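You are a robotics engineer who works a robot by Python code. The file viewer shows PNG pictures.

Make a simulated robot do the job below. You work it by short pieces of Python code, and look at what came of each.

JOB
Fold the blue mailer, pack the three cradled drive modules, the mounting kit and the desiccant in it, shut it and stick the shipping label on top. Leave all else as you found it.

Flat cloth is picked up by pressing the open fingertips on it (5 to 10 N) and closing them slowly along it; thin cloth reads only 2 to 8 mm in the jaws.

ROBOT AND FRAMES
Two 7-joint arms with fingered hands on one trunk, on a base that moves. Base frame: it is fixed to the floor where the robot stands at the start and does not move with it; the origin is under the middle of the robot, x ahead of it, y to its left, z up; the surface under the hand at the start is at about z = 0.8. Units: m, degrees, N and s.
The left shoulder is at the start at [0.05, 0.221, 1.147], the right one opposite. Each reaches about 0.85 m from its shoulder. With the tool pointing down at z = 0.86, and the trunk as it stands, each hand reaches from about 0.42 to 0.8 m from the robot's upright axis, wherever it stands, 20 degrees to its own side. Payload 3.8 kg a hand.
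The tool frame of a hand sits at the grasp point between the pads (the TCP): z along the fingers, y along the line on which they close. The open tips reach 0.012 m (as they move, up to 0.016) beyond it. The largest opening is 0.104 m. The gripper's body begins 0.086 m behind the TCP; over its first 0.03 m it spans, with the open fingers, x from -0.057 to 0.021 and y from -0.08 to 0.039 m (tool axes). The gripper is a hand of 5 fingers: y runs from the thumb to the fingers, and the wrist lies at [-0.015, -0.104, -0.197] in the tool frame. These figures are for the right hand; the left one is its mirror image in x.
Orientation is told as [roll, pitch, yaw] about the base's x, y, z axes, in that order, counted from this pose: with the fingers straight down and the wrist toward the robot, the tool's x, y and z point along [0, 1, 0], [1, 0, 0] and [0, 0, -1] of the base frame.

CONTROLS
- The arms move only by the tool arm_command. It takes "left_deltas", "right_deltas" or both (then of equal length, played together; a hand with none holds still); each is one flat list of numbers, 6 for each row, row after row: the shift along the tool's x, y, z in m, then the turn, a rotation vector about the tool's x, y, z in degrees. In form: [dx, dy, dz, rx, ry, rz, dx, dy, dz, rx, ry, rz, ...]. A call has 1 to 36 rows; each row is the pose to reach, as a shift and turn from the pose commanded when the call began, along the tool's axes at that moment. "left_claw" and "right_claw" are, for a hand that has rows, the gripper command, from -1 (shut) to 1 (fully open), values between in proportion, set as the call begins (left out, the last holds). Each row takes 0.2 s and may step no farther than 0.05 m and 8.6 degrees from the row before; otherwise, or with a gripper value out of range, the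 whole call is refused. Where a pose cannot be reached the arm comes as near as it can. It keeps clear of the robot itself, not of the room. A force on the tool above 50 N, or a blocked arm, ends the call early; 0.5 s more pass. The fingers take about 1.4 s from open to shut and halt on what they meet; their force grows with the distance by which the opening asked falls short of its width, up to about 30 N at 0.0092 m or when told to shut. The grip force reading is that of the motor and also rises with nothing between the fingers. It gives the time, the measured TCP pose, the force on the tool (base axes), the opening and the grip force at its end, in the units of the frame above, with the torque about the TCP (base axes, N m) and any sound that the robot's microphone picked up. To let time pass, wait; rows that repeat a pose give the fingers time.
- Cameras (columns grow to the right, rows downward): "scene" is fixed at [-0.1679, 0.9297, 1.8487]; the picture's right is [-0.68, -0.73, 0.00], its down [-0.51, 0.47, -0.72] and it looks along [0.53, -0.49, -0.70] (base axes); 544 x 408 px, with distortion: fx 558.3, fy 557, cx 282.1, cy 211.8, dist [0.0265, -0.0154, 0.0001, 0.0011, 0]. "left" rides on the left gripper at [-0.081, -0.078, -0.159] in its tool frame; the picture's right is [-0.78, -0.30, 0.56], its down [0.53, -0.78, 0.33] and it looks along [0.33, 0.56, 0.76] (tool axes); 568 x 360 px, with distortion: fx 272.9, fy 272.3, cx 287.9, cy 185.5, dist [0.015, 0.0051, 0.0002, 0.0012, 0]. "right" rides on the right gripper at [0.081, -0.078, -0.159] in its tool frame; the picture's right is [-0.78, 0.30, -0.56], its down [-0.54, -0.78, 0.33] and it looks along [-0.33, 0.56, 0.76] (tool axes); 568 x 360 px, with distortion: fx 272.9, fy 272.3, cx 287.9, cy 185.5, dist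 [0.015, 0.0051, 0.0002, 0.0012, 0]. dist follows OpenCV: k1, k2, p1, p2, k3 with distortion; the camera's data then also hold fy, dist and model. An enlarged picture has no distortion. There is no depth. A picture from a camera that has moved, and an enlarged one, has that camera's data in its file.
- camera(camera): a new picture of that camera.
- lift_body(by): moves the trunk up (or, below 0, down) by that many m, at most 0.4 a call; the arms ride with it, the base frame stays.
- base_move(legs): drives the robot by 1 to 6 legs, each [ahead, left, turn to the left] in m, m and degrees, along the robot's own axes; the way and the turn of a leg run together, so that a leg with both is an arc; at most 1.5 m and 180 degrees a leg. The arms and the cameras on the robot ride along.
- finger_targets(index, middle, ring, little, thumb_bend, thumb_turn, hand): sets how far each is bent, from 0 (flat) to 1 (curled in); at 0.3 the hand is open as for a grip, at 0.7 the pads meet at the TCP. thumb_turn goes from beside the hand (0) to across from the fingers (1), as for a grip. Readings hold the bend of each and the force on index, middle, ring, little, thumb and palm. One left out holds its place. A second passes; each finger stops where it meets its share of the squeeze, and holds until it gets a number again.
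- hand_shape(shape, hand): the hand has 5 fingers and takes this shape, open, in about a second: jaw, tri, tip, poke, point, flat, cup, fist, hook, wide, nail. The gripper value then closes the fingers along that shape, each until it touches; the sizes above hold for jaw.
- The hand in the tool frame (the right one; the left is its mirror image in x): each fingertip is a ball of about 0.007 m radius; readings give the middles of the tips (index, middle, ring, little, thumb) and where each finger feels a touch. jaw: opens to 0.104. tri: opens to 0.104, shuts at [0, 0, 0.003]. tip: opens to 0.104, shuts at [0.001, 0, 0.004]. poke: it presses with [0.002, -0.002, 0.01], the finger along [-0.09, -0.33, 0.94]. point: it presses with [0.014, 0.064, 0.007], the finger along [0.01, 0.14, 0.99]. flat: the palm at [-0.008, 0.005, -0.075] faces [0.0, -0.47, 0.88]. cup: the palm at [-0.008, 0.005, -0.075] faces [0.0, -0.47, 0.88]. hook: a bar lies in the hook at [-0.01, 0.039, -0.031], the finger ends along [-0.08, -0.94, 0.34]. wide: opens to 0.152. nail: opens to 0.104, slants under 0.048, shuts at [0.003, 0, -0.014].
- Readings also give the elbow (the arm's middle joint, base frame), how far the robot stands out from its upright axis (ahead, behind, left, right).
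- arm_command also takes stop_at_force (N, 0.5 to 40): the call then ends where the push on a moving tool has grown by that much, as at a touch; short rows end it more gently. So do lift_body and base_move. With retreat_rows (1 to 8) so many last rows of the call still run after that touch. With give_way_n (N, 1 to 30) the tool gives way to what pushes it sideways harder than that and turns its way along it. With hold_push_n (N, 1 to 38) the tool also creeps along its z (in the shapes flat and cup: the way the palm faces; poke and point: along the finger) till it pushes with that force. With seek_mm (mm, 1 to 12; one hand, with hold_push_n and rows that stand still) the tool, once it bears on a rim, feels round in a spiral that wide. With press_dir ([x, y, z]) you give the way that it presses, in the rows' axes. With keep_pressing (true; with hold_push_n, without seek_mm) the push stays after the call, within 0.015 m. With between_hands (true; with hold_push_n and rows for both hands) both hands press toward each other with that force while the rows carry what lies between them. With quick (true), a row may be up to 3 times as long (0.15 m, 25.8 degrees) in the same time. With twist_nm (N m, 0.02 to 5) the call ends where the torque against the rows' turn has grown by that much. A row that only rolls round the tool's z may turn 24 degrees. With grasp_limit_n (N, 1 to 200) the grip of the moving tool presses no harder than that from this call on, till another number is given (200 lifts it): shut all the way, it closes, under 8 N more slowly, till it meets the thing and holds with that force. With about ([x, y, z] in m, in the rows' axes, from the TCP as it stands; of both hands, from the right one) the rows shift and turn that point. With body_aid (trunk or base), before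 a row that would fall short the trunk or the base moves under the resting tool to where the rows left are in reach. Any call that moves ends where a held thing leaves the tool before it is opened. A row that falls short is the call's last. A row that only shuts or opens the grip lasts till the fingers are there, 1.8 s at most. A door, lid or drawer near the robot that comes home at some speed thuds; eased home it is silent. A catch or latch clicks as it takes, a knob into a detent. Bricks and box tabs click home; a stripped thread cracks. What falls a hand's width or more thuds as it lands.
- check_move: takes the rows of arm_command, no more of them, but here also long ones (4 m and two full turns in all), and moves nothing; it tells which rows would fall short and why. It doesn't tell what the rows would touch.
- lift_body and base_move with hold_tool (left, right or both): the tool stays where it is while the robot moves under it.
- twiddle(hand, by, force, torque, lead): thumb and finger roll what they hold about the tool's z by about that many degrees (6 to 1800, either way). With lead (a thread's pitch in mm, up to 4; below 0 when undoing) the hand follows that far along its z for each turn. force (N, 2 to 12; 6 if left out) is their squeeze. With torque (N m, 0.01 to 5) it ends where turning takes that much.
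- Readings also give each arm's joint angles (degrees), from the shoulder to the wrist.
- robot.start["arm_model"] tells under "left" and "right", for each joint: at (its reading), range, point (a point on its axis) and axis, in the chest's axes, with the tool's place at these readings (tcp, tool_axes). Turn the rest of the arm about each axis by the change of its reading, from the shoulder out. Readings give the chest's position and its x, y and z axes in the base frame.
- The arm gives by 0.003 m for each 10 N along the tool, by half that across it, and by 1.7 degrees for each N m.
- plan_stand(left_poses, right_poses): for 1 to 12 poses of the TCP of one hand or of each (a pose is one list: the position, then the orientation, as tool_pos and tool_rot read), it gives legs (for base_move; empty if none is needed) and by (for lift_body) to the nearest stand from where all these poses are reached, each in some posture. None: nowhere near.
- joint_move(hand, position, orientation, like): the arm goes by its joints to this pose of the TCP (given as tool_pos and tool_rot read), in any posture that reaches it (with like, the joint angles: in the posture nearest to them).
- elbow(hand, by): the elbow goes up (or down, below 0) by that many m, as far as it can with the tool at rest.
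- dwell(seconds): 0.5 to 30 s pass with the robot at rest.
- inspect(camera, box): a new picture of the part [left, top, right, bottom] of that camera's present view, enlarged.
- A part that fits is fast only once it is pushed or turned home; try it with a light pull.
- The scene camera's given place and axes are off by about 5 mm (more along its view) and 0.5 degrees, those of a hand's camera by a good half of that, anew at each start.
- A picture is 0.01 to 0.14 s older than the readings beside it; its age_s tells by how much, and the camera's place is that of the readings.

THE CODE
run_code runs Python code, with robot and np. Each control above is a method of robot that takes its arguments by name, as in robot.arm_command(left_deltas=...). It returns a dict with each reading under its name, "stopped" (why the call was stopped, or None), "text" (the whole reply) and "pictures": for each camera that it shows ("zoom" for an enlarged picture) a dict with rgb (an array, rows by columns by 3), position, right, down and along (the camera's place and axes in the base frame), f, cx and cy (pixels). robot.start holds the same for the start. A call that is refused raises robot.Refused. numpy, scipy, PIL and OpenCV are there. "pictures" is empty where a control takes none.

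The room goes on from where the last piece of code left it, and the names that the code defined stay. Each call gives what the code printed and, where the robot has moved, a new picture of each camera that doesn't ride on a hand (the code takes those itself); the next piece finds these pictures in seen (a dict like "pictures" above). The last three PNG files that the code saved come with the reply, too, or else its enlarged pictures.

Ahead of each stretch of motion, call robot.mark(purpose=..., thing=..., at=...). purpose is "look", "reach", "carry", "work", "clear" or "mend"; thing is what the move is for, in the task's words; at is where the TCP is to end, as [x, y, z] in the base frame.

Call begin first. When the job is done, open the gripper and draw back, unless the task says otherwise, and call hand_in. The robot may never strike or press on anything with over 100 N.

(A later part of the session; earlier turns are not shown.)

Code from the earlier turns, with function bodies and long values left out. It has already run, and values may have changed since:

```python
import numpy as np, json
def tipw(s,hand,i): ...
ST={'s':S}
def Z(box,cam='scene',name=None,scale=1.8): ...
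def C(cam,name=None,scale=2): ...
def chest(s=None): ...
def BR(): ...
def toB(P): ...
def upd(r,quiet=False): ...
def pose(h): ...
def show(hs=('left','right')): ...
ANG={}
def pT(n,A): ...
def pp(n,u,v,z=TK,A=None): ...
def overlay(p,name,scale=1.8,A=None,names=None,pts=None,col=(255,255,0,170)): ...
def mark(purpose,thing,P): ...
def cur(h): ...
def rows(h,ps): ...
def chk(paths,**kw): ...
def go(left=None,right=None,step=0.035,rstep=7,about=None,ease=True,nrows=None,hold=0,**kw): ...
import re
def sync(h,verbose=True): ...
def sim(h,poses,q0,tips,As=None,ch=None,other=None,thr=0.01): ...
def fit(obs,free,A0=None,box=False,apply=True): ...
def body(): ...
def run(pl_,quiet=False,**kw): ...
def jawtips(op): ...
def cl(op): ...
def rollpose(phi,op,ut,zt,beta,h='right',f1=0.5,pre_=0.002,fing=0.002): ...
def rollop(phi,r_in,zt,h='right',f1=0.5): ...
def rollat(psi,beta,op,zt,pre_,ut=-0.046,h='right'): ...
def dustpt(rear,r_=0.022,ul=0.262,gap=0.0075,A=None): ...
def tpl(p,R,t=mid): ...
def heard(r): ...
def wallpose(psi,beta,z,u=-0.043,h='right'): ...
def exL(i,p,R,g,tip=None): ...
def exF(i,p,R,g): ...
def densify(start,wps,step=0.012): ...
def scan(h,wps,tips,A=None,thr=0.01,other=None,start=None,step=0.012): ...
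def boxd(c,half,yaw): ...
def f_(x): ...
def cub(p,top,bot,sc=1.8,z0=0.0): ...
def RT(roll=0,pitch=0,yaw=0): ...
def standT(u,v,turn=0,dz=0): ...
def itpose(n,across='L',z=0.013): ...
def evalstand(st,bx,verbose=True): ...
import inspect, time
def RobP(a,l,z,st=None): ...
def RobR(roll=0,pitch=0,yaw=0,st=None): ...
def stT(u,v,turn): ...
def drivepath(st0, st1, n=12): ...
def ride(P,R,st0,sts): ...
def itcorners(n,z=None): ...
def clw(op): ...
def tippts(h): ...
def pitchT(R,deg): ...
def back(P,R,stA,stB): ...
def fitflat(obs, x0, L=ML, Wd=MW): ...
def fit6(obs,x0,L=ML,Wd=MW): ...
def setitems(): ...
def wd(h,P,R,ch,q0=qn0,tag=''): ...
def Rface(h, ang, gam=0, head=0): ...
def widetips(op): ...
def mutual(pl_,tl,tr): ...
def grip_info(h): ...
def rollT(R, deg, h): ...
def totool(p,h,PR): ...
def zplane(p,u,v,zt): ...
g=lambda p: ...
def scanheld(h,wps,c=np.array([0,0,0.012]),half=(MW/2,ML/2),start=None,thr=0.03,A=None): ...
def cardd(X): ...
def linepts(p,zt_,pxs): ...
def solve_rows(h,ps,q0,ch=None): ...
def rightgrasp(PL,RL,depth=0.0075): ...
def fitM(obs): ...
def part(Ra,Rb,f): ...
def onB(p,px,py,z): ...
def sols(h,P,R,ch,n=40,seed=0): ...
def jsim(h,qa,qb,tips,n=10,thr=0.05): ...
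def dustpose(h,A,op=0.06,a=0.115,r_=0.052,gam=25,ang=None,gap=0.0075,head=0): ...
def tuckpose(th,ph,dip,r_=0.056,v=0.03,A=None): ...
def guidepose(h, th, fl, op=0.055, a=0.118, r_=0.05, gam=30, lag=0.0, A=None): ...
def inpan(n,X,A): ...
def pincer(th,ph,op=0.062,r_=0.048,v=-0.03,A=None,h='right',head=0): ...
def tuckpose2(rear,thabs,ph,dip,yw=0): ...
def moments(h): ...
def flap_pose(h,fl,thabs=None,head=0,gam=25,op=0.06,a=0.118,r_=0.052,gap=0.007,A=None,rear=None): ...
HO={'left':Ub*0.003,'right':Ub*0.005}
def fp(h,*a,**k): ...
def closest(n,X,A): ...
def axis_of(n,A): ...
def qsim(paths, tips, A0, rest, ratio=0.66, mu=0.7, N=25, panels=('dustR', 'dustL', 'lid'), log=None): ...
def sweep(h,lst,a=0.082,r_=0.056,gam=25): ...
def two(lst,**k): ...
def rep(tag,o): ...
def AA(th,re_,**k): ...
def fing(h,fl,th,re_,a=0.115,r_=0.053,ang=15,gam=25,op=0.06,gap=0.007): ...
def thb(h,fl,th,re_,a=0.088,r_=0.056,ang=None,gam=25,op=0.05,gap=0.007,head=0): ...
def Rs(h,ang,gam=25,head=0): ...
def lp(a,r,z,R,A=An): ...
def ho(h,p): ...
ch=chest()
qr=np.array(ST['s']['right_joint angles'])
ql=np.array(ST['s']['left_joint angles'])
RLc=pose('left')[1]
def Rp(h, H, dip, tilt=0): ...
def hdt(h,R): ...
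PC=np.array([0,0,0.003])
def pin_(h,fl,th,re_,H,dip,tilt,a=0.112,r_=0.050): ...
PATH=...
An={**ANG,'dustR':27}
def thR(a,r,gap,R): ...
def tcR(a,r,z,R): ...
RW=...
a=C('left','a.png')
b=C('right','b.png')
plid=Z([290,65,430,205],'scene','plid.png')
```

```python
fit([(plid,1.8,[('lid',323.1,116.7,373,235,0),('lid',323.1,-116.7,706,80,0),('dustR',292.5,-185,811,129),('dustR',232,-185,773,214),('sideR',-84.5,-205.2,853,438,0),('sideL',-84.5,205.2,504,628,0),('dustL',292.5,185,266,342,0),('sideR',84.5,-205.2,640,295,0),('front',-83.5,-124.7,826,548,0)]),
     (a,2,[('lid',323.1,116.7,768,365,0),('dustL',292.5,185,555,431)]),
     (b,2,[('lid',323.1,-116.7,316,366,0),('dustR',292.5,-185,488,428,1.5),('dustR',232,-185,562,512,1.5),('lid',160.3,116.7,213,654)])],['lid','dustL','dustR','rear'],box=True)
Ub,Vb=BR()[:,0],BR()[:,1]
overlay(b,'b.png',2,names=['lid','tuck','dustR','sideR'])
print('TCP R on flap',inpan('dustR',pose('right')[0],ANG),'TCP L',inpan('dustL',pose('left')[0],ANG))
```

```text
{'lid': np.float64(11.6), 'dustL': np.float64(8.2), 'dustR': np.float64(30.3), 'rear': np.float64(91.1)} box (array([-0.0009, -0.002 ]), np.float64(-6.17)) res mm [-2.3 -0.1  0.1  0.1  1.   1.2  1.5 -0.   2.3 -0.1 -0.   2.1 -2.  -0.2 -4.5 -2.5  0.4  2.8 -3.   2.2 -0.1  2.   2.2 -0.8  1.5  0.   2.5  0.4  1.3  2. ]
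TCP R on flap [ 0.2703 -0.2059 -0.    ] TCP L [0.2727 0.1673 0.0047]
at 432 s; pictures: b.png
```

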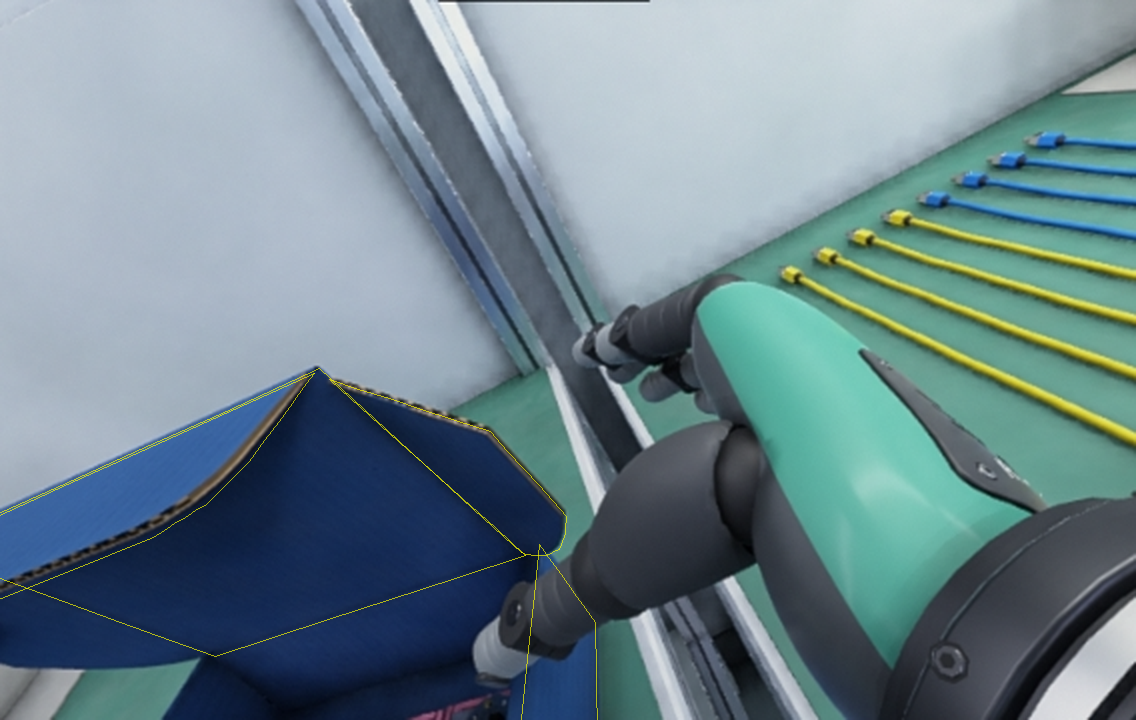

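```python
pR=pin_('right',30.3,ANG['lid']+ANG['rear']-90,ANG['rear'],57,22,13,r_=0.049)[0]
sync('right',False); sync('left',False); mark('reach','right dust flap',pR[0])
r=go(right=[pR],left=[cur('left')],step=0.012,hold=3,right_claw=-1,left_claw=-1,grasp_limit_n=12)
show(); b=C('right','b.png'); overlay(b,'b.png',2,names=['lid','tuck','dustR','sideR'])
for h,n_ in (('left','dustL'),('right','dustR')): print(h,[np.round(inpan(n_,tipw(ST['s'],h,i),ANG)*1000,1) for i in (0,1,2,4)])
```

```text
| left joints allow a turn about the tool's z of: [120.0, 0.0]
  | right joints allow a turn about the tool's z of: [80.0, -330.0]
left tcpB [0.0474 0.1661 0.1856] rpyB [-63.  -19.9  10.1] F [0.4 0.2 1.3] open 0.0031 ff [3.1, 5.0, 2.3, 0.0, 9.8, 0.1] q [ 30.  52. -22. 100. 105. -26.  10.]
    idx [0.0575 0.1626 0.1923] mid [0.0597 0.1692 0.177 ] thumb [0.0444 0.163  0.1848]
right tcpB [ 0.0319 -0.1619  0.1824] rpyB [ 67.2 -11.9 -28. ] F [-0.2  0.2  0. ] open 0.0828 ff [0.1, 0.0, 0.0, 0.0, 0.1, 0.0] q [  7.  12.  -1. 127.  23. -45.  59.]
    idx [ 0.0827 -0.1829  0.1983] mid [ 0.0569 -0.1767  0.1762] thumb [-0.0142 -0.1344  0.1702]
left [array([276.9, 162. ,  -6.1]), array([261.5, 168.7,  -5.9]), array([249.6, 180.4,  -5.8]), array([272.5, 164.5,   8.2])]
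right [array([ 277.2, -160.3,  -55.1]), array([ 261.4, -170.1,  -26.1]), array([ 249. , -180.7,  -28. ]), array([ 271.1, -169.2,   56.3])]
at 434 s; pictures: scene, b.png
```

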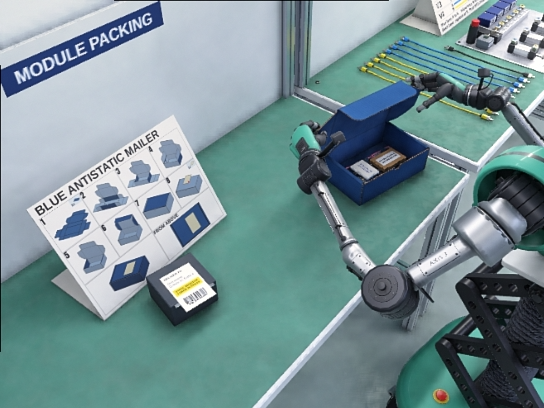

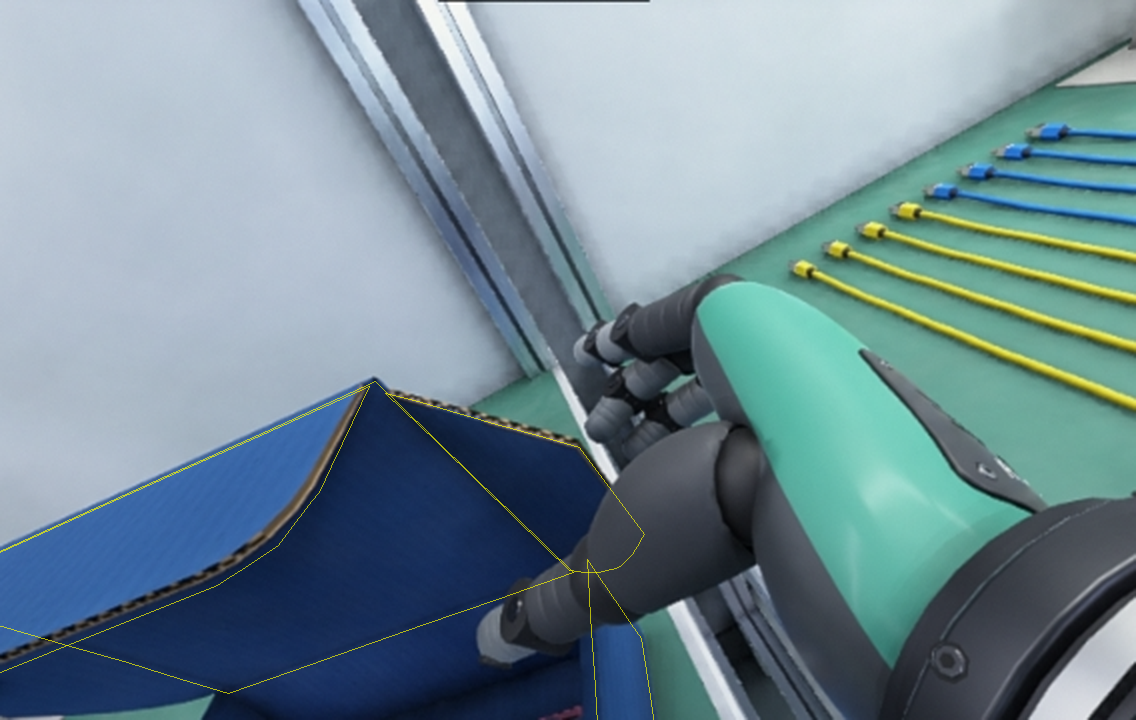

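```python
print(r['text'][-1500:])
t_=robot.check_move(right_deltas=[0,0,0,0,0,0])['text']; print(t_)
print([np.round(tipw(ST['s'],'right',i),3) for i in range(5)])
```

```text
left_grip_force: 11.6
left_shape: jaw
left_bend: [0.68, 0.69, 0.7, 0.7, 0.7, 1.0]
left_finger forces: [3.1, 5.0, 2.3, 0.0, 9.8, 0.1]
left_fingertips: [[-0.0051, 0.0111, 0.0032], [0.0115, 0.009, 0.0048], [0.0275, 0.0076, 0.0003], [0.043, 0.0088, -0.0128], [-0.0015, -0.0036, 0.002]]
left_touch: [[-0.0072, 0.0061, 0.0032], [0.0096, 0.0045, 0.0027], [0.0271, 0.0029, -0.0002], -, [-0.0004, 0.0016, 0.002]]
left_joint angles: [29.7, 52.4, -21.5, 99.8, 104.6, -26.0, 9.8]
left_elbow: [0.1625, 0.3204, 0.9827]
right_tool_pos: [0.5615, -0.2784, 0.9827]
right_tool_rot: [67.2, -11.9, -34.2]
right_contact_force: [-0.2, 0.2, 0.0]
right_mean force: [0.06, -0.04, 0.11]
right_ft_torque: [-0.01, 0.0, -0.01]
right_opening: 0.0828
right_grip_force: 0.1
right_shape: jaw
right_bend: [0.32, 0.54, 0.55, 0.3, 0.33, 0.98]
right_finger forces: [0.1, 0.0, 0.0, 0.0, 0.1, 0.0]
right_fingertips: [[0.006, 0.0568, 0.0033], [-0.0116, 0.0272, 0.0035], [-0.0276, 0.0284, 0.0], [-0.0434, 0.057, -0.0198], [0.0002, -0.055, 0.0028]]
right_joint angles: [7.1, 11.5, -0.9, 126.8, 23.1, -45.4, 58.8]
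right_elbow: [0.0757, -0.3999, 0.8588]
left joints allow a turn about the tool's z of: [120.0, 0.0]
right joints allow a turn about the tool's z of: [80.0, -330.0]
trunk travel left (down, up): [-0.225, 0.231]
robot x, y, heading: [0.0072, -0.1186, -1.6]
stands out: [0.644, 0.381, 0.523, 0.356]
chest position: [0.0202, -0.1195, 1.1516]
chest axes: [[0.9897, -0.0272, -0.1408], [0.0275, 0.9996, -0.0001], [0.1407, -0.0037, 0.99]]
every row is in reach
right fingertips at the last pose, as now bent (base frame): [[0.603, -0.296, 0.996], [0.565, -0.282, 0.973], [0.58, -0.304, 0.963], [0.593, -0.341, 0.963], [0.537, -0.256, 0.975]]
[array([ 0.61 , -0.305,  0.999]), array([ 0.585, -0.296,  0.977]), array([ 0.583, -0.306,  0.964]), array([ 0.593, -0.343,  0.963]), array([ 0.519, -0.246,  0.97 ])]
at 436 s; pictures: scene
```

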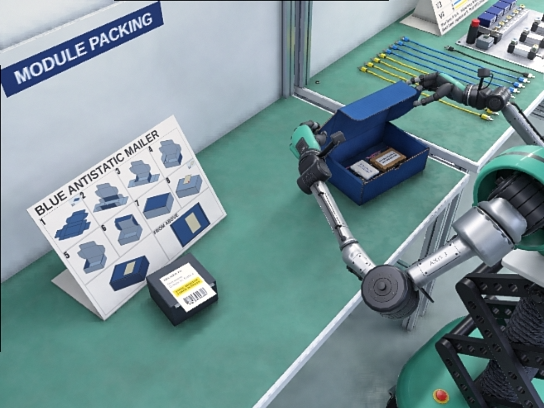

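```python
r=upd(robot.arm_command(right_deltas=[0,0,0,0,0,0],right_claw=-1,grasp_limit_n=12))
show(); print(r['right_bend'],r['right_grip_force']); b=C('right','b.png'); overlay(b,'b.png',2,names=['lid','tuck','dustR','sideR'])
for h,n_ in (('left','dustL'),('right','dustR')): print(h,[np.round(inpan(n_,tipw(ST['s'],h,i),ANG)*1000,1) for i in (0,1,2,4)])
plid=Z([290,65,430,205],'scene','plid.png'); overlay(plid,'plid.png',1.8,names=['lid','tuck','dustR','dustL','front']);
```

```text
| right joints allow a turn about the tool's z of: [80.0, -330.0]
left tcpB [0.0474 0.1661 0.1856] rpyB [-63.  -19.9  10. ] F [0.1 1.  1.2] open 0.0031 ff [2.8, 5.0, 2.8, 0.0, 10.2, 0.0] q [ 30.  52. -21. 100. 105. -26.  10.]
    idx [0.0575 0.1626 0.1923] mid [0.0597 0.1692 0.177 ] thumb [0.0444 0.163  0.1848]
right tcpB [ 0.0319 -0.1621  0.1825] rpyB [ 67.2 -11.9 -28. ] F [ 0.9 -0.1  0.3] open 0.0182 ff [0.0, 3.4, 0.0, 0.0, 2.8, 0.0] q [  7.  12.  -1. 127.  23. -45.  59.]
    idx [ 0.0507 -0.1681  0.1903] mid [ 0.0314 -0.163   0.1709] thumb [ 0.018  -0.1529  0.1792]
[0.61, 0.72, 0.71, 0.47, 0.6, 1.0] 12.6
left [array([276.9, 162. ,  -6.1]), array([261.5, 168.7,  -5.9]), array([249.8, 181.1,  -5.7]), array([272.5, 164.5,   8.2])]
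right [array([ 276.4, -164.1,  -19.2]), array([ 261.8, -171.3,    3.3]), array([ 247.7, -182. ,    1. ]), array([ 272.8, -168.3,   18.1])]
at 438 s; pictures: scene, b.png, plid.png
```

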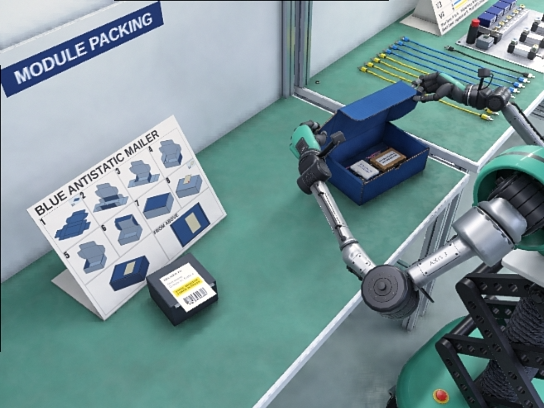

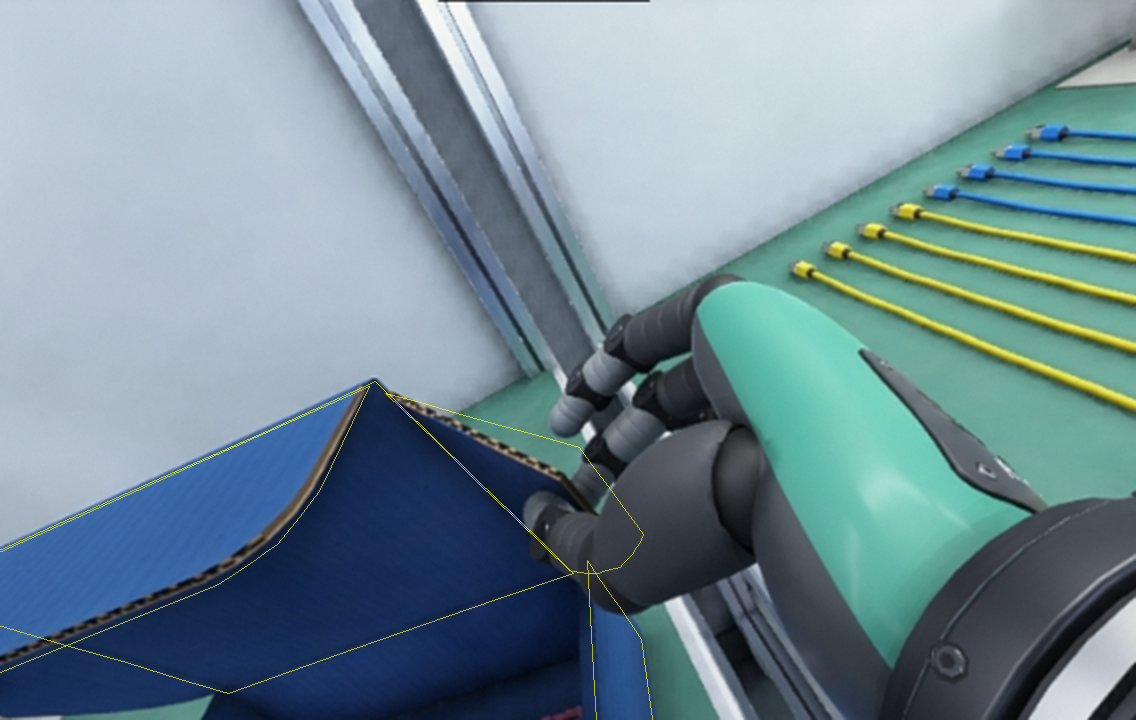

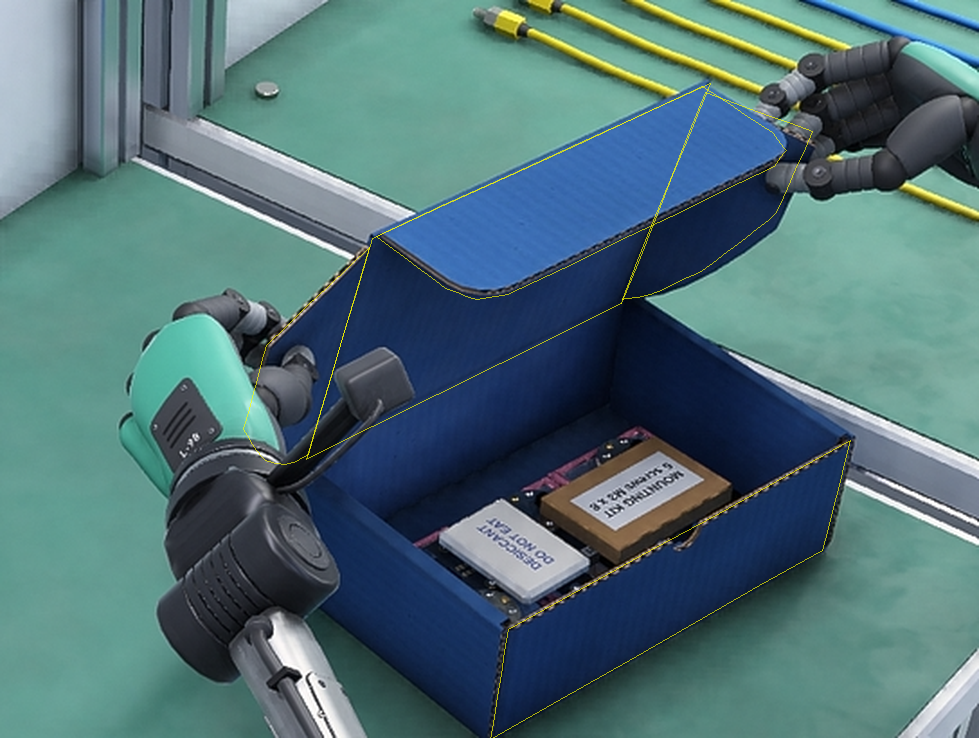

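```python
def tipsnow(h):
    t=robot.check_move(**{h+'_deltas':[0,0,0,0,0,0]})['text']
    return np.array(json.loads(re.search(h+r' fingertips at the last pose.*?: (\[\[.*?\]\])',t).group(1)))
time.sleep(0.1)
for h,n_ in (('left','dustL'),('right','dustR')):
    T_=tipsnow(h); print(h,[np.round(inpan(n_,x,ANG)*1000,1) for x in T_])
b=C('right','b.png')
```

```text
left [array([278.2, 160.4,  -6.5]), array([262.3, 167.9,  -5.2]), array([250.2, 179.1,  -6. ]), array([243.4, 198.3,  -7.2]), array([272.1, 163.1,   7.1])]
right [array([ 277. , -163.2,  -17.9]), array([ 262.5, -170.9,    3.3]), array([ 248.8, -181.9,    0.3]), array([ 242.8, -196.9,  -39.8]), array([ 274.2, -168. ,   17.6])]
at 438 s; pictures: scene, b.png
```

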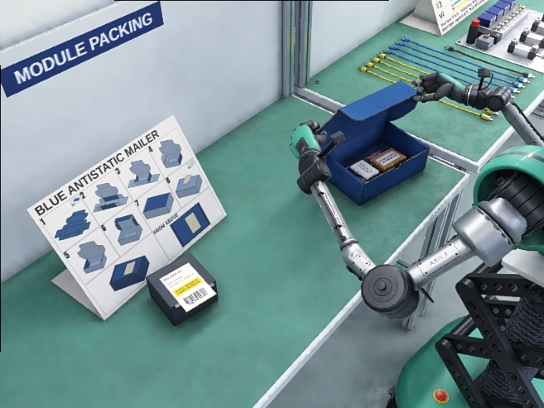

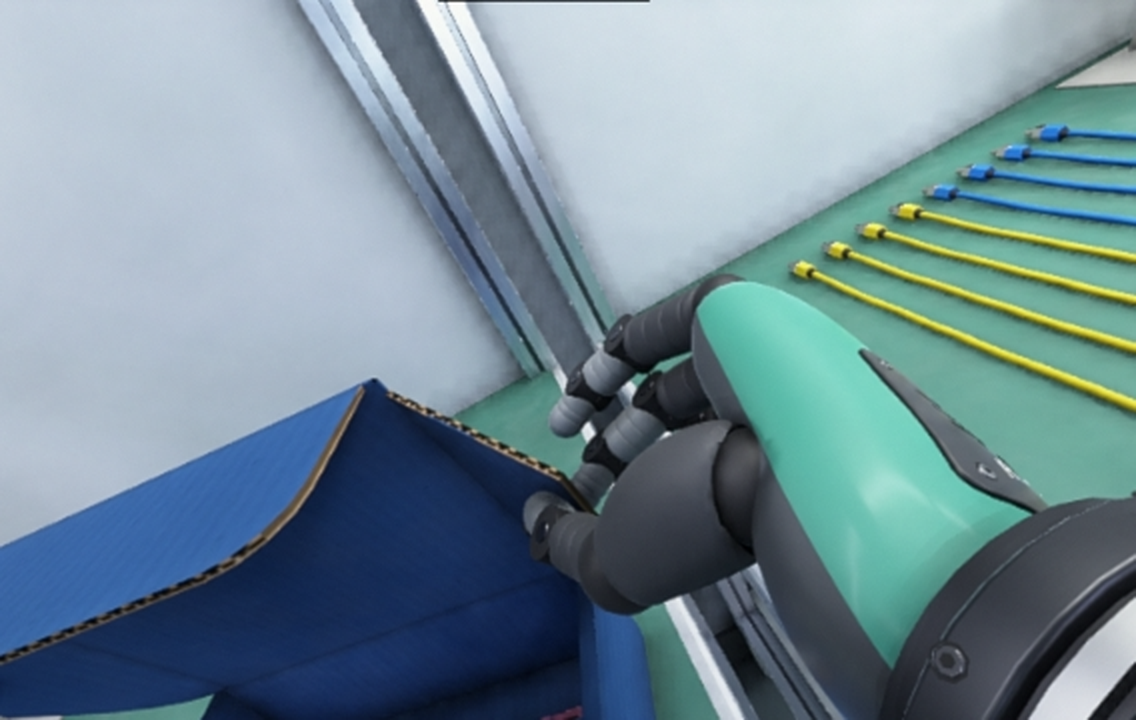

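```python
r=upd(robot.finger_targets(index=0.8,middle=0.76,thumb_bend=0.7,hand='right'))
show(); print(r['right_bend'],r['right_grip_force'],r['right_fingertips'],r.get('right_touch')); b=C('right','b.png'); a=C('left','a.png'); plid=Z([290,65,430,205],'scene','plid.png')
for h,n_ in (('left','dustL'),('right','dustR')): print(h,[np.round(inpan(n_,tipw(ST['s'],h,i),ANG)*1000,1) for i in (0,1,2,4)])
```

```text
left tcpB [0.0473 0.1658 0.1858] rpyB [-63.1 -19.9  10. ] F [-0.1  1.1  0.9] open 0.0031 ff [2.1, 5.7, 2.4, 0.0, 10.0, 0.1] q [ 30.  52. -21. 100. 105. -26.  10.]
    idx [0.0574 0.1624 0.1924] mid [0.0595 0.1711 0.1776] thumb [0.0443 0.1628 0.185 ]
right tcpB [ 0.032  -0.162   0.1823] rpyB [ 67.2 -11.9 -28. ] F [0.2 0.2 0.2] open 0.0036 ff [1.6, 1.4, 0.1, 0.0, 2.2, 0.1] q [  7.  12.  -1. 127.  23. -45.  59.]
    idx [ 0.0289 -0.1652  0.19  ] mid [ 0.0301 -0.1681  0.1727] thumb [ 0.0222 -0.1519  0.1781]
[0.75, 0.73, 0.72, 0.47, 0.69, 1.0] 2.6 [[0.0055, 0.0004, -0.0069], [-0.0113, -0.0008, -0.002], [-0.0278, 0.0003, 0.0001], [-0.043, 0.0393, -0.0123], [0.0004, -0.0139, 0.0045]] [[0.0063, -0.007, -0.0059], [-0.0098, -0.0071, -0.0007], None, None, [-0.0016, -0.008, 0.0035]]
left [array([277. , 161.8,  -6. ]), array([262.1, 170.6,  -6. ]), array([249.7, 180.2,  -6. ]), array([272.7, 164.3,   8.2])]
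right [array([ 280.9, -172.4,    0.7]), array([ 263.8, -176.2,    1.5]), array([ 248.3, -182.2,   -0.1]), array([ 270.8, -165.5,   15.2])]
at 439 s; pictures: scene, b.png, a.png, plid.png
```

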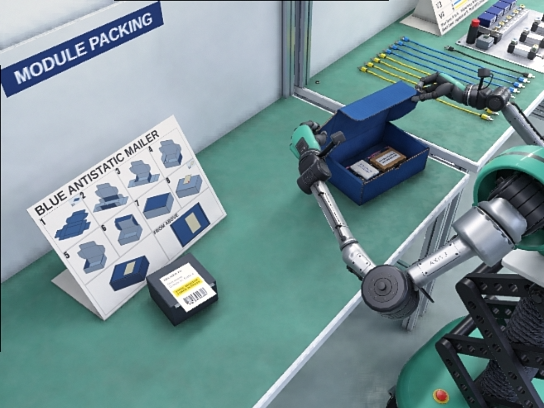

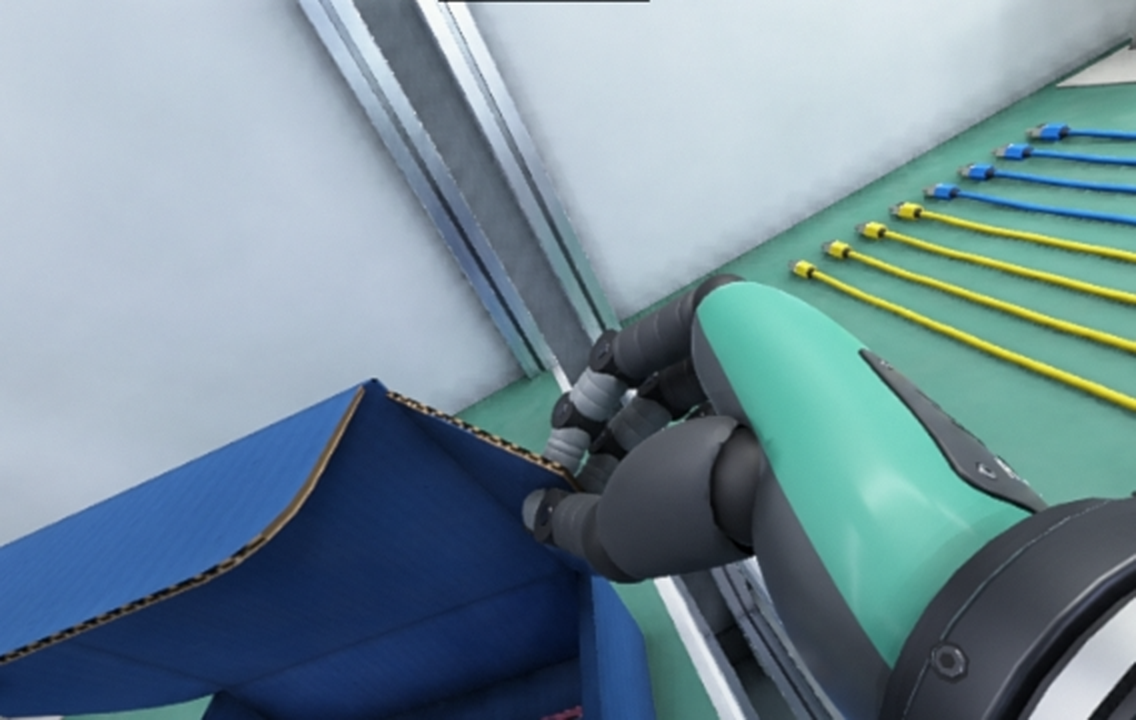

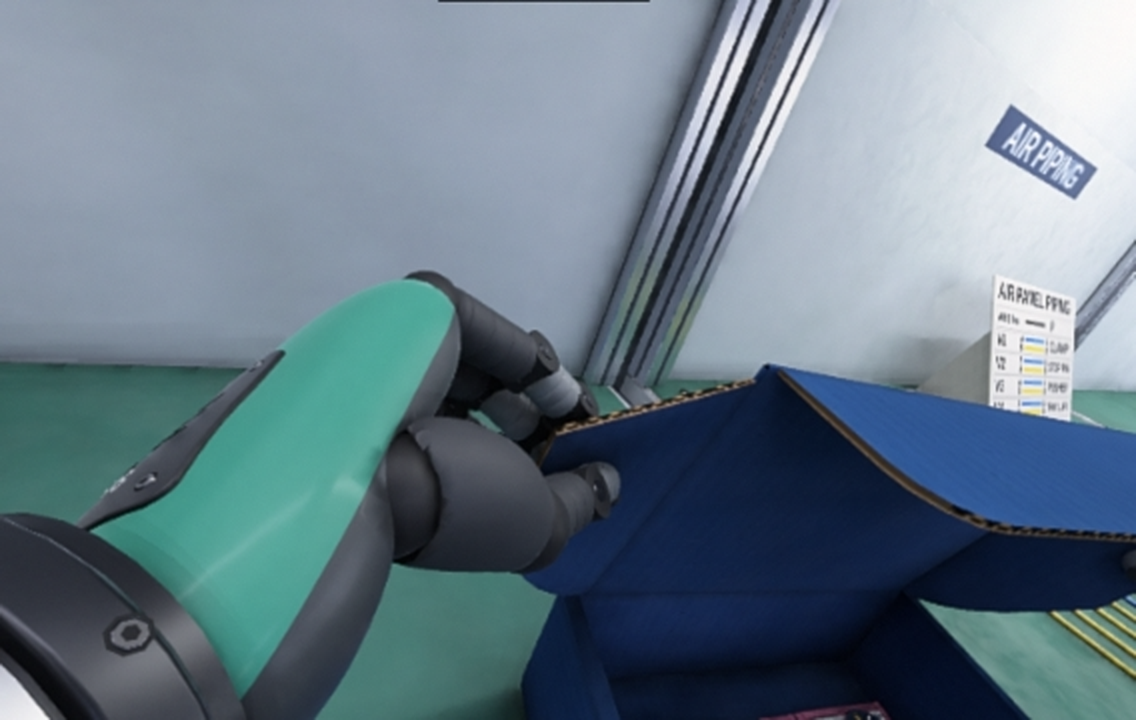

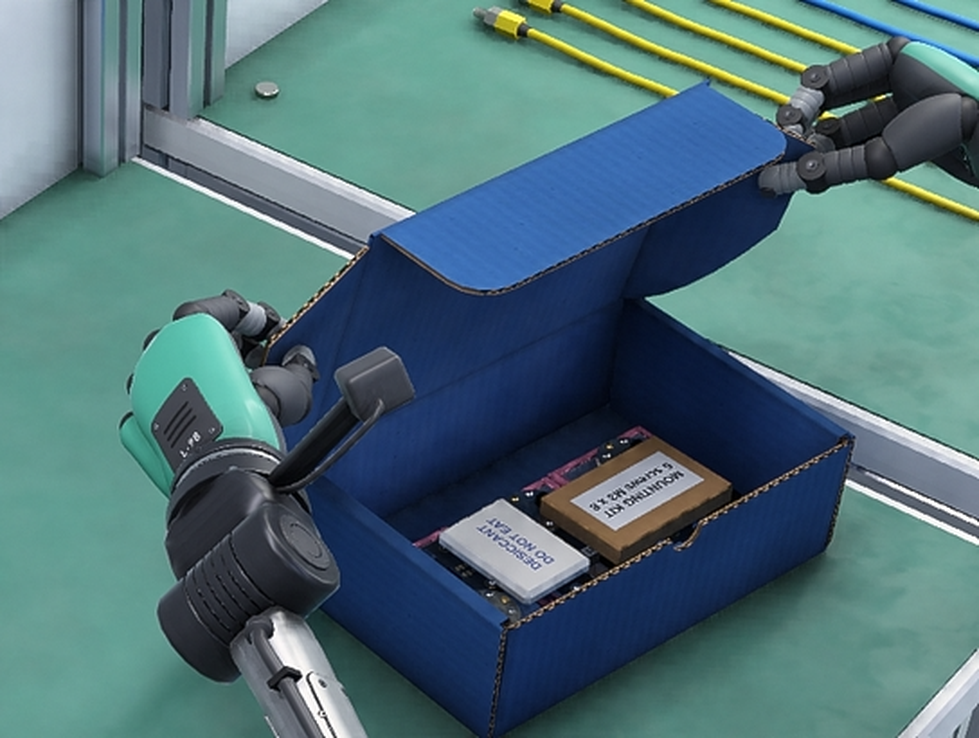

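```python
ANG['dustR']=37.5
def grip_on(h):
    T=np.array(ST['s'][h+'_fingertips']); c=(T[4]+T[:2].mean(0))/2; P,R=pose(h); n='dustR' if h=='right' else 'dustL'
    return c,inpan(n,P+R@c,ANG)
GP={h:grip_on(h) for h in ('left','right')}; print(GP)
def gpose(h,fl,th,re_,H,dip,tilt,fade=1):
    n='dustR' if h=='right' else 'dustL'; c,Y=GP[h]; A=AA(th,re_,**{n:fl}); R=Rp(h,H,dip,tilt)
    return (pp(n,Y[0],Y[1],Y[2]+(0.0015-Y[2])*fade,A)-R@c,R)
th_,re0=ANG['lid']+ANG['rear']-90,ANG['rear']
KL=np.array([(ANG['dustL'],th_,re0,*hdt('left',pose('left')[1])),(28,13.5,re0,57,24,16),(50,15,re0,46,23,11),(73,16.5,re0,36,22,8),(96,18,re0,28,22,5)])
KR=np.array([(ANG['dustR'],th_,re0,*hdt('right',pose('right')[1])),(44,13.5,re0,52,22,12),(57,15,re0,45,22,10),(76,16.5,re0,36,22,8),(96,18,re0,28,22,5)])
ts=np.r_[0.15,np.linspace(0.45,3.85,12),4]
def kp(K,t): return [np.interp(t,np.arange(len(K)),K[:,j]) for j in range(K.shape[1])]
pl_={h:[gpose(h,*kp(K,t),fade=t/4) for t in ts] for h,K in (('left',KL),('right',KR))}
for h,K,q_ in (('left',KL,ql),('right',KR,qr)):
    print(h,np.round(toB(gpose(h,*K[0],fade=0)[0])-toB(pose(h)[0]),4), np.round(max(np.linalg.norm(x[0]-y[0]) for x,y in zip(pl_[h][:-1],pl_[h][1:])),3))
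sync('left',False); sync('right',False)
ck=robot.check_move(**{h+'_deltas':rows(h,p) for h,p in pl_.items()})['text']; print(ck[:200])
if ck.startswith('every row'):
    mark('work','dust flaps',pl_['right'][-1][0]); r=run(pl_)
    show(); b=C('right','b.png'); a=C('left','a.png'); plid=Z([290,65,430,205],'scene','plid.png')
```

```text
{'left': (array([0.0011, 0.0033, 0.0025]), array([0.2711, 0.1652, 0.0011])), 'right': (array([-0.0012, -0.007 ,  0.    ]), array([ 0.2716, -0.1703,  0.0014]))}
left [-0. -0.  0.] 0.007
right [-0.  0.  0.] 0.006
every row is in reach
left fingertips at the last pose, as now bent (base frame): [[0.568, 0.001, 0.975], [0.562, 0.004, 0.96], [0.555, 0.009, 0.946], [0.542, 0.021, 0.937], [0.558, -0.009, 0.97]]
rig
  | left joints allow a turn about the tool's z of: [330.0, -40.0]
  | right joints allow a turn about the tool's z of: [0.0, -360.0]
  off target left [-0.0012  0.0051  0.001 ]
left tcpB [-0.0027  0.1147  0.1714] rpyB [-68.3  -5.3  61.2] F [1.9 7.5 0. ] open 0.0031 ff [7.0, 10.0, 0.9, 0.0, 10.6, 0.1] q [  6.   9. -18. 131. -27. -57. 102.]
    idx [0.0084 0.1223 0.1766] mid [0.0032 0.1249 0.1615] thumb [-0.0023  0.1103  0.1717]
right tcpB [-0.0003 -0.1182  0.1715] rpyB [ 68.1  -4.8 -60.5] F [-1.5 -4.1  1.5] open 0.0084 ff [12.8, 0.1, 0.0, 0.0, 7.2, 0.0] q [  2.  -5. -26. 129. -49. -60. 106.]
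    idx [-0.0057 -0.12    0.178 ] mid [-0.009  -0.1206  0.1642] thumb [-0.0046 -0.0989  0.1683]
at 443 s; pictures: scene, b.png, a.png, plid.png
```

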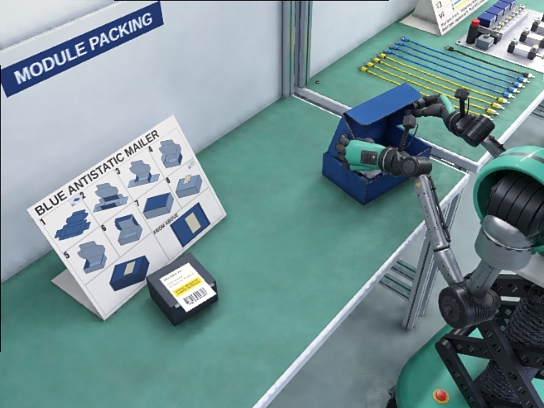

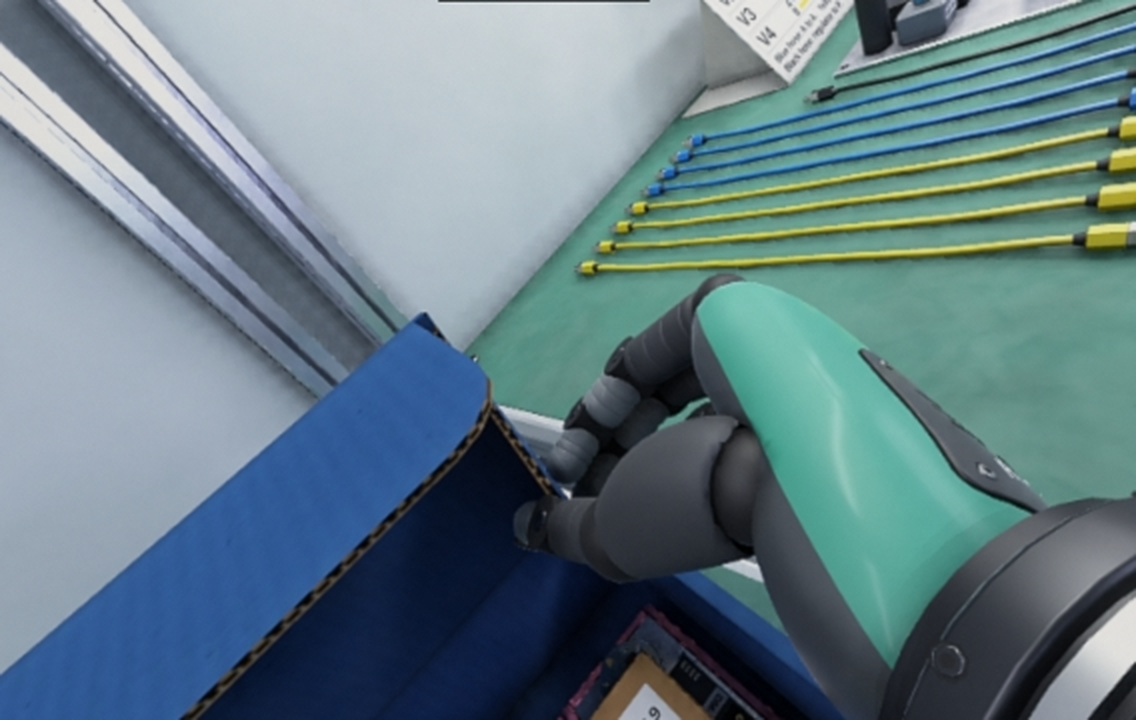

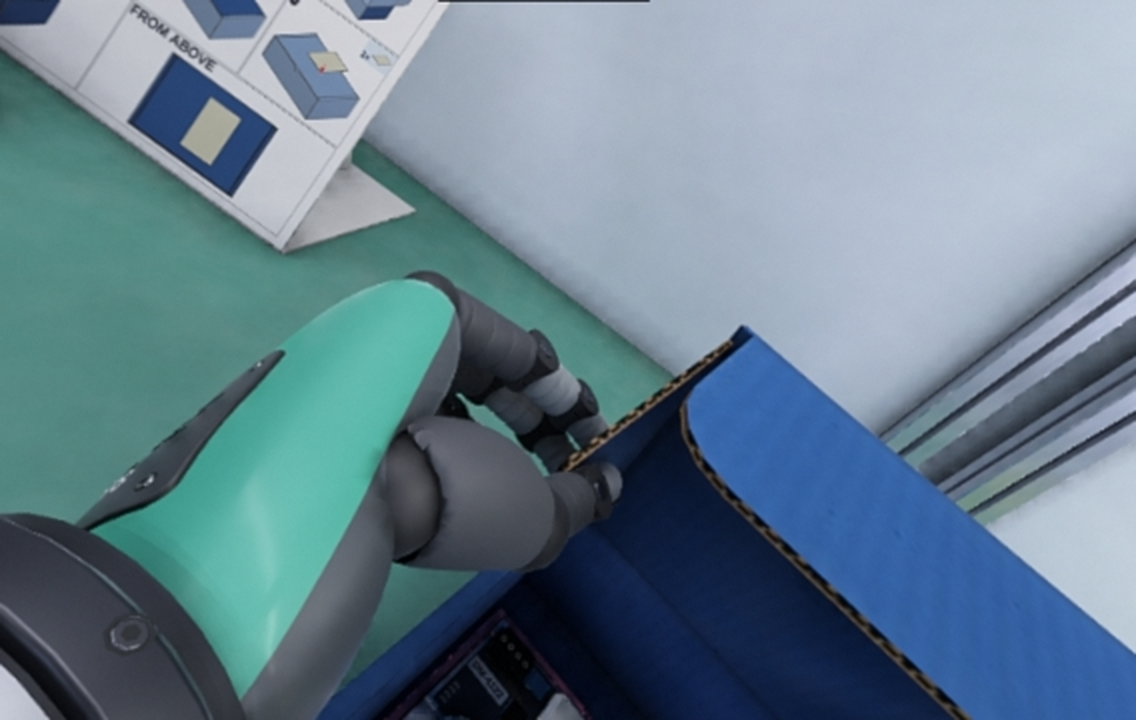

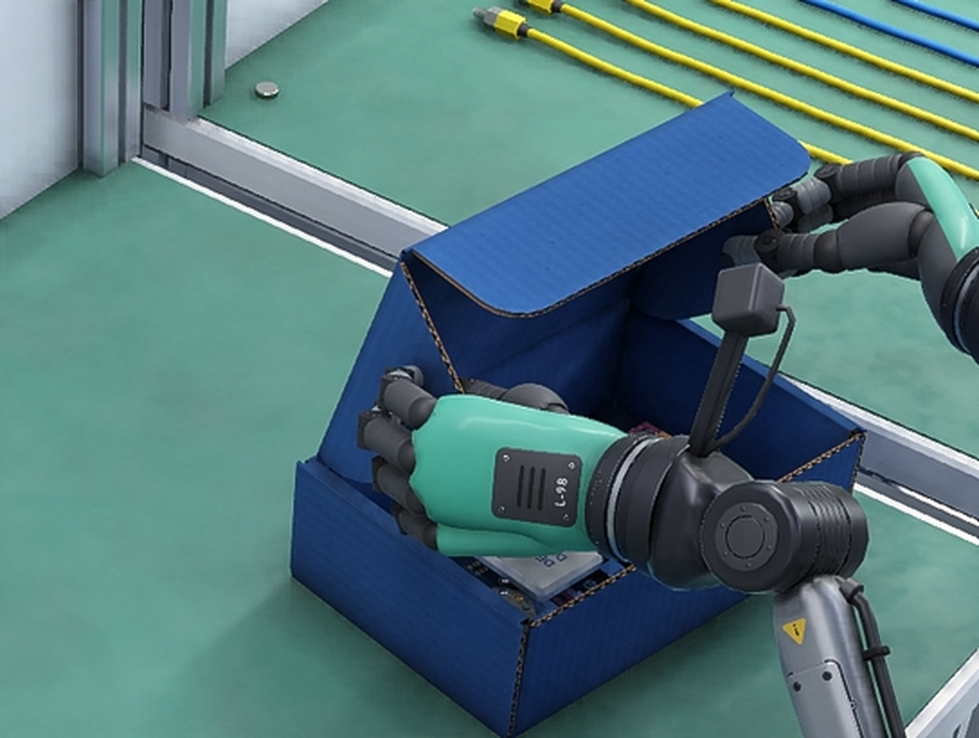

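```python
ANG.update(dustL=90,dustR=95,lid=17,rear=91)
fit([(plid,1.8,[('lid',323.1,116.7,404,252,0),('lid',323.1,-116.7,730,91,0),('dustL',292.5,185,463,391,1.5),('dustR',292.5,-185,781,229,1.5),('sideR',-84.5,-205.2,864,431,0),('sideL',-84.5,205.2,524,624,0),('sideL',84.5,205.2,297,464,0),('sideL',84.5,127.3,290,572,0),('sideL',-84.5,127.3,507,735,0)]),
     (a,2,[('lid',323.1,116.7,745,327,0),('dustL',292.5,185,568,468,1.5)]),
     (b,2,[('lid',323.1,-116.7,425,313,0),('dustR',292.5,-185,551,493,1.5)])],['lid','dustL','dustR','rear'],box=True)
Ub,Vb=BR()[:,0],BR()[:,1]
overlay(plid,'plid.png',1.8,names=['lid','tuck','dustR','dustL','front','sideL','sideR']); overlay(a,'a.png',2,names=['lid','tuck','dustL','spL']); overlay(b,'b.png',2,names=['lid','tuck','dustR','spR'])
for h,n_ in (('left','dustL'),('right','dustR')): print(h,[np.round(inpan(n_,tipw(ST['s'],h,i),ANG)*1000,1) for i in (0,1,2,3,4)],ST['s'][h+'_touch'])
show()
```

```text
{'lid': np.float64(8.1), 'dustL': np.float64(83.2), 'dustR': np.float64(103.3), 'rear': np.float64(96.7)} box (array([-0.0005, -0.0076]), np.float64(-5.15)) res mm [-1.6 -2.   0.7 -1.3  0.5  0.1 -0.8 -2.   1.2 -0.7 -1.4  1.8 -0.3 -1.8 -0.6  0.3 -1.   2.9 -1.9  3.2 -3.   1.9  0.3 -2.  -0.1 -0.6]
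left [array([272. , 154.1,  -7.2]), array([258.7, 163.2,  -8.8]), array([247.3, 177.2,  -9.4]), array([241.4, 194.3, -19.3]), array([270.1, 164.5,   5.9])] [[-0.007, 0.0082, 0.0049], [0.0068, 0.0082, 0.0101], [0.0257, 0.0006, 0.0019], None, [0.0002, -0.0067, -0.0208]]
right [array([ 278.1, -170. ,   -6.5]), array([ 265.7, -176.3,   -8.6]), array([ 247.6, -179. ,  -14.2]), array([ 240.7, -167. ,  -55.6]), array([ 268.4, -175.7,   13.7])] [[0.0076, -0.003, -0.0003], None, None, None, [0.0015, -0.0174, -0.0092]]
left tcpB [-0.0001  0.1223  0.1714] rpyB [-68.3  -5.3  60.1] F [2.  7.5 0. ] open 0.0031 ff [7.0, 10.0, 0.9, 0.0, 10.6, 0.1] q [  6.   9. -18. 131. -27. -57. 102.]
    idx [0.0111 0.1298 0.1766] mid [0.0059 0.1324 0.1615] thumb [0.0001 0.118  0.1717]
right tcpB [-0.002  -0.1106  0.1715] rpyB [ 68.1  -4.8 -61.6] F [-1.5 -4.1  1.5] open 0.0084 ff [12.8, 0.1, 0.0, 0.0, 7.2, 0.0] q [  2.  -5. -26. 129. -49. -60. 106.]
    idx [-0.0074 -0.1122  0.178 ] mid [-0.0107 -0.1128  0.1642] thumb [-0.0058 -0.0912  0.1683]
at 443 s; pictures: plid.png, a.png, b.png
```

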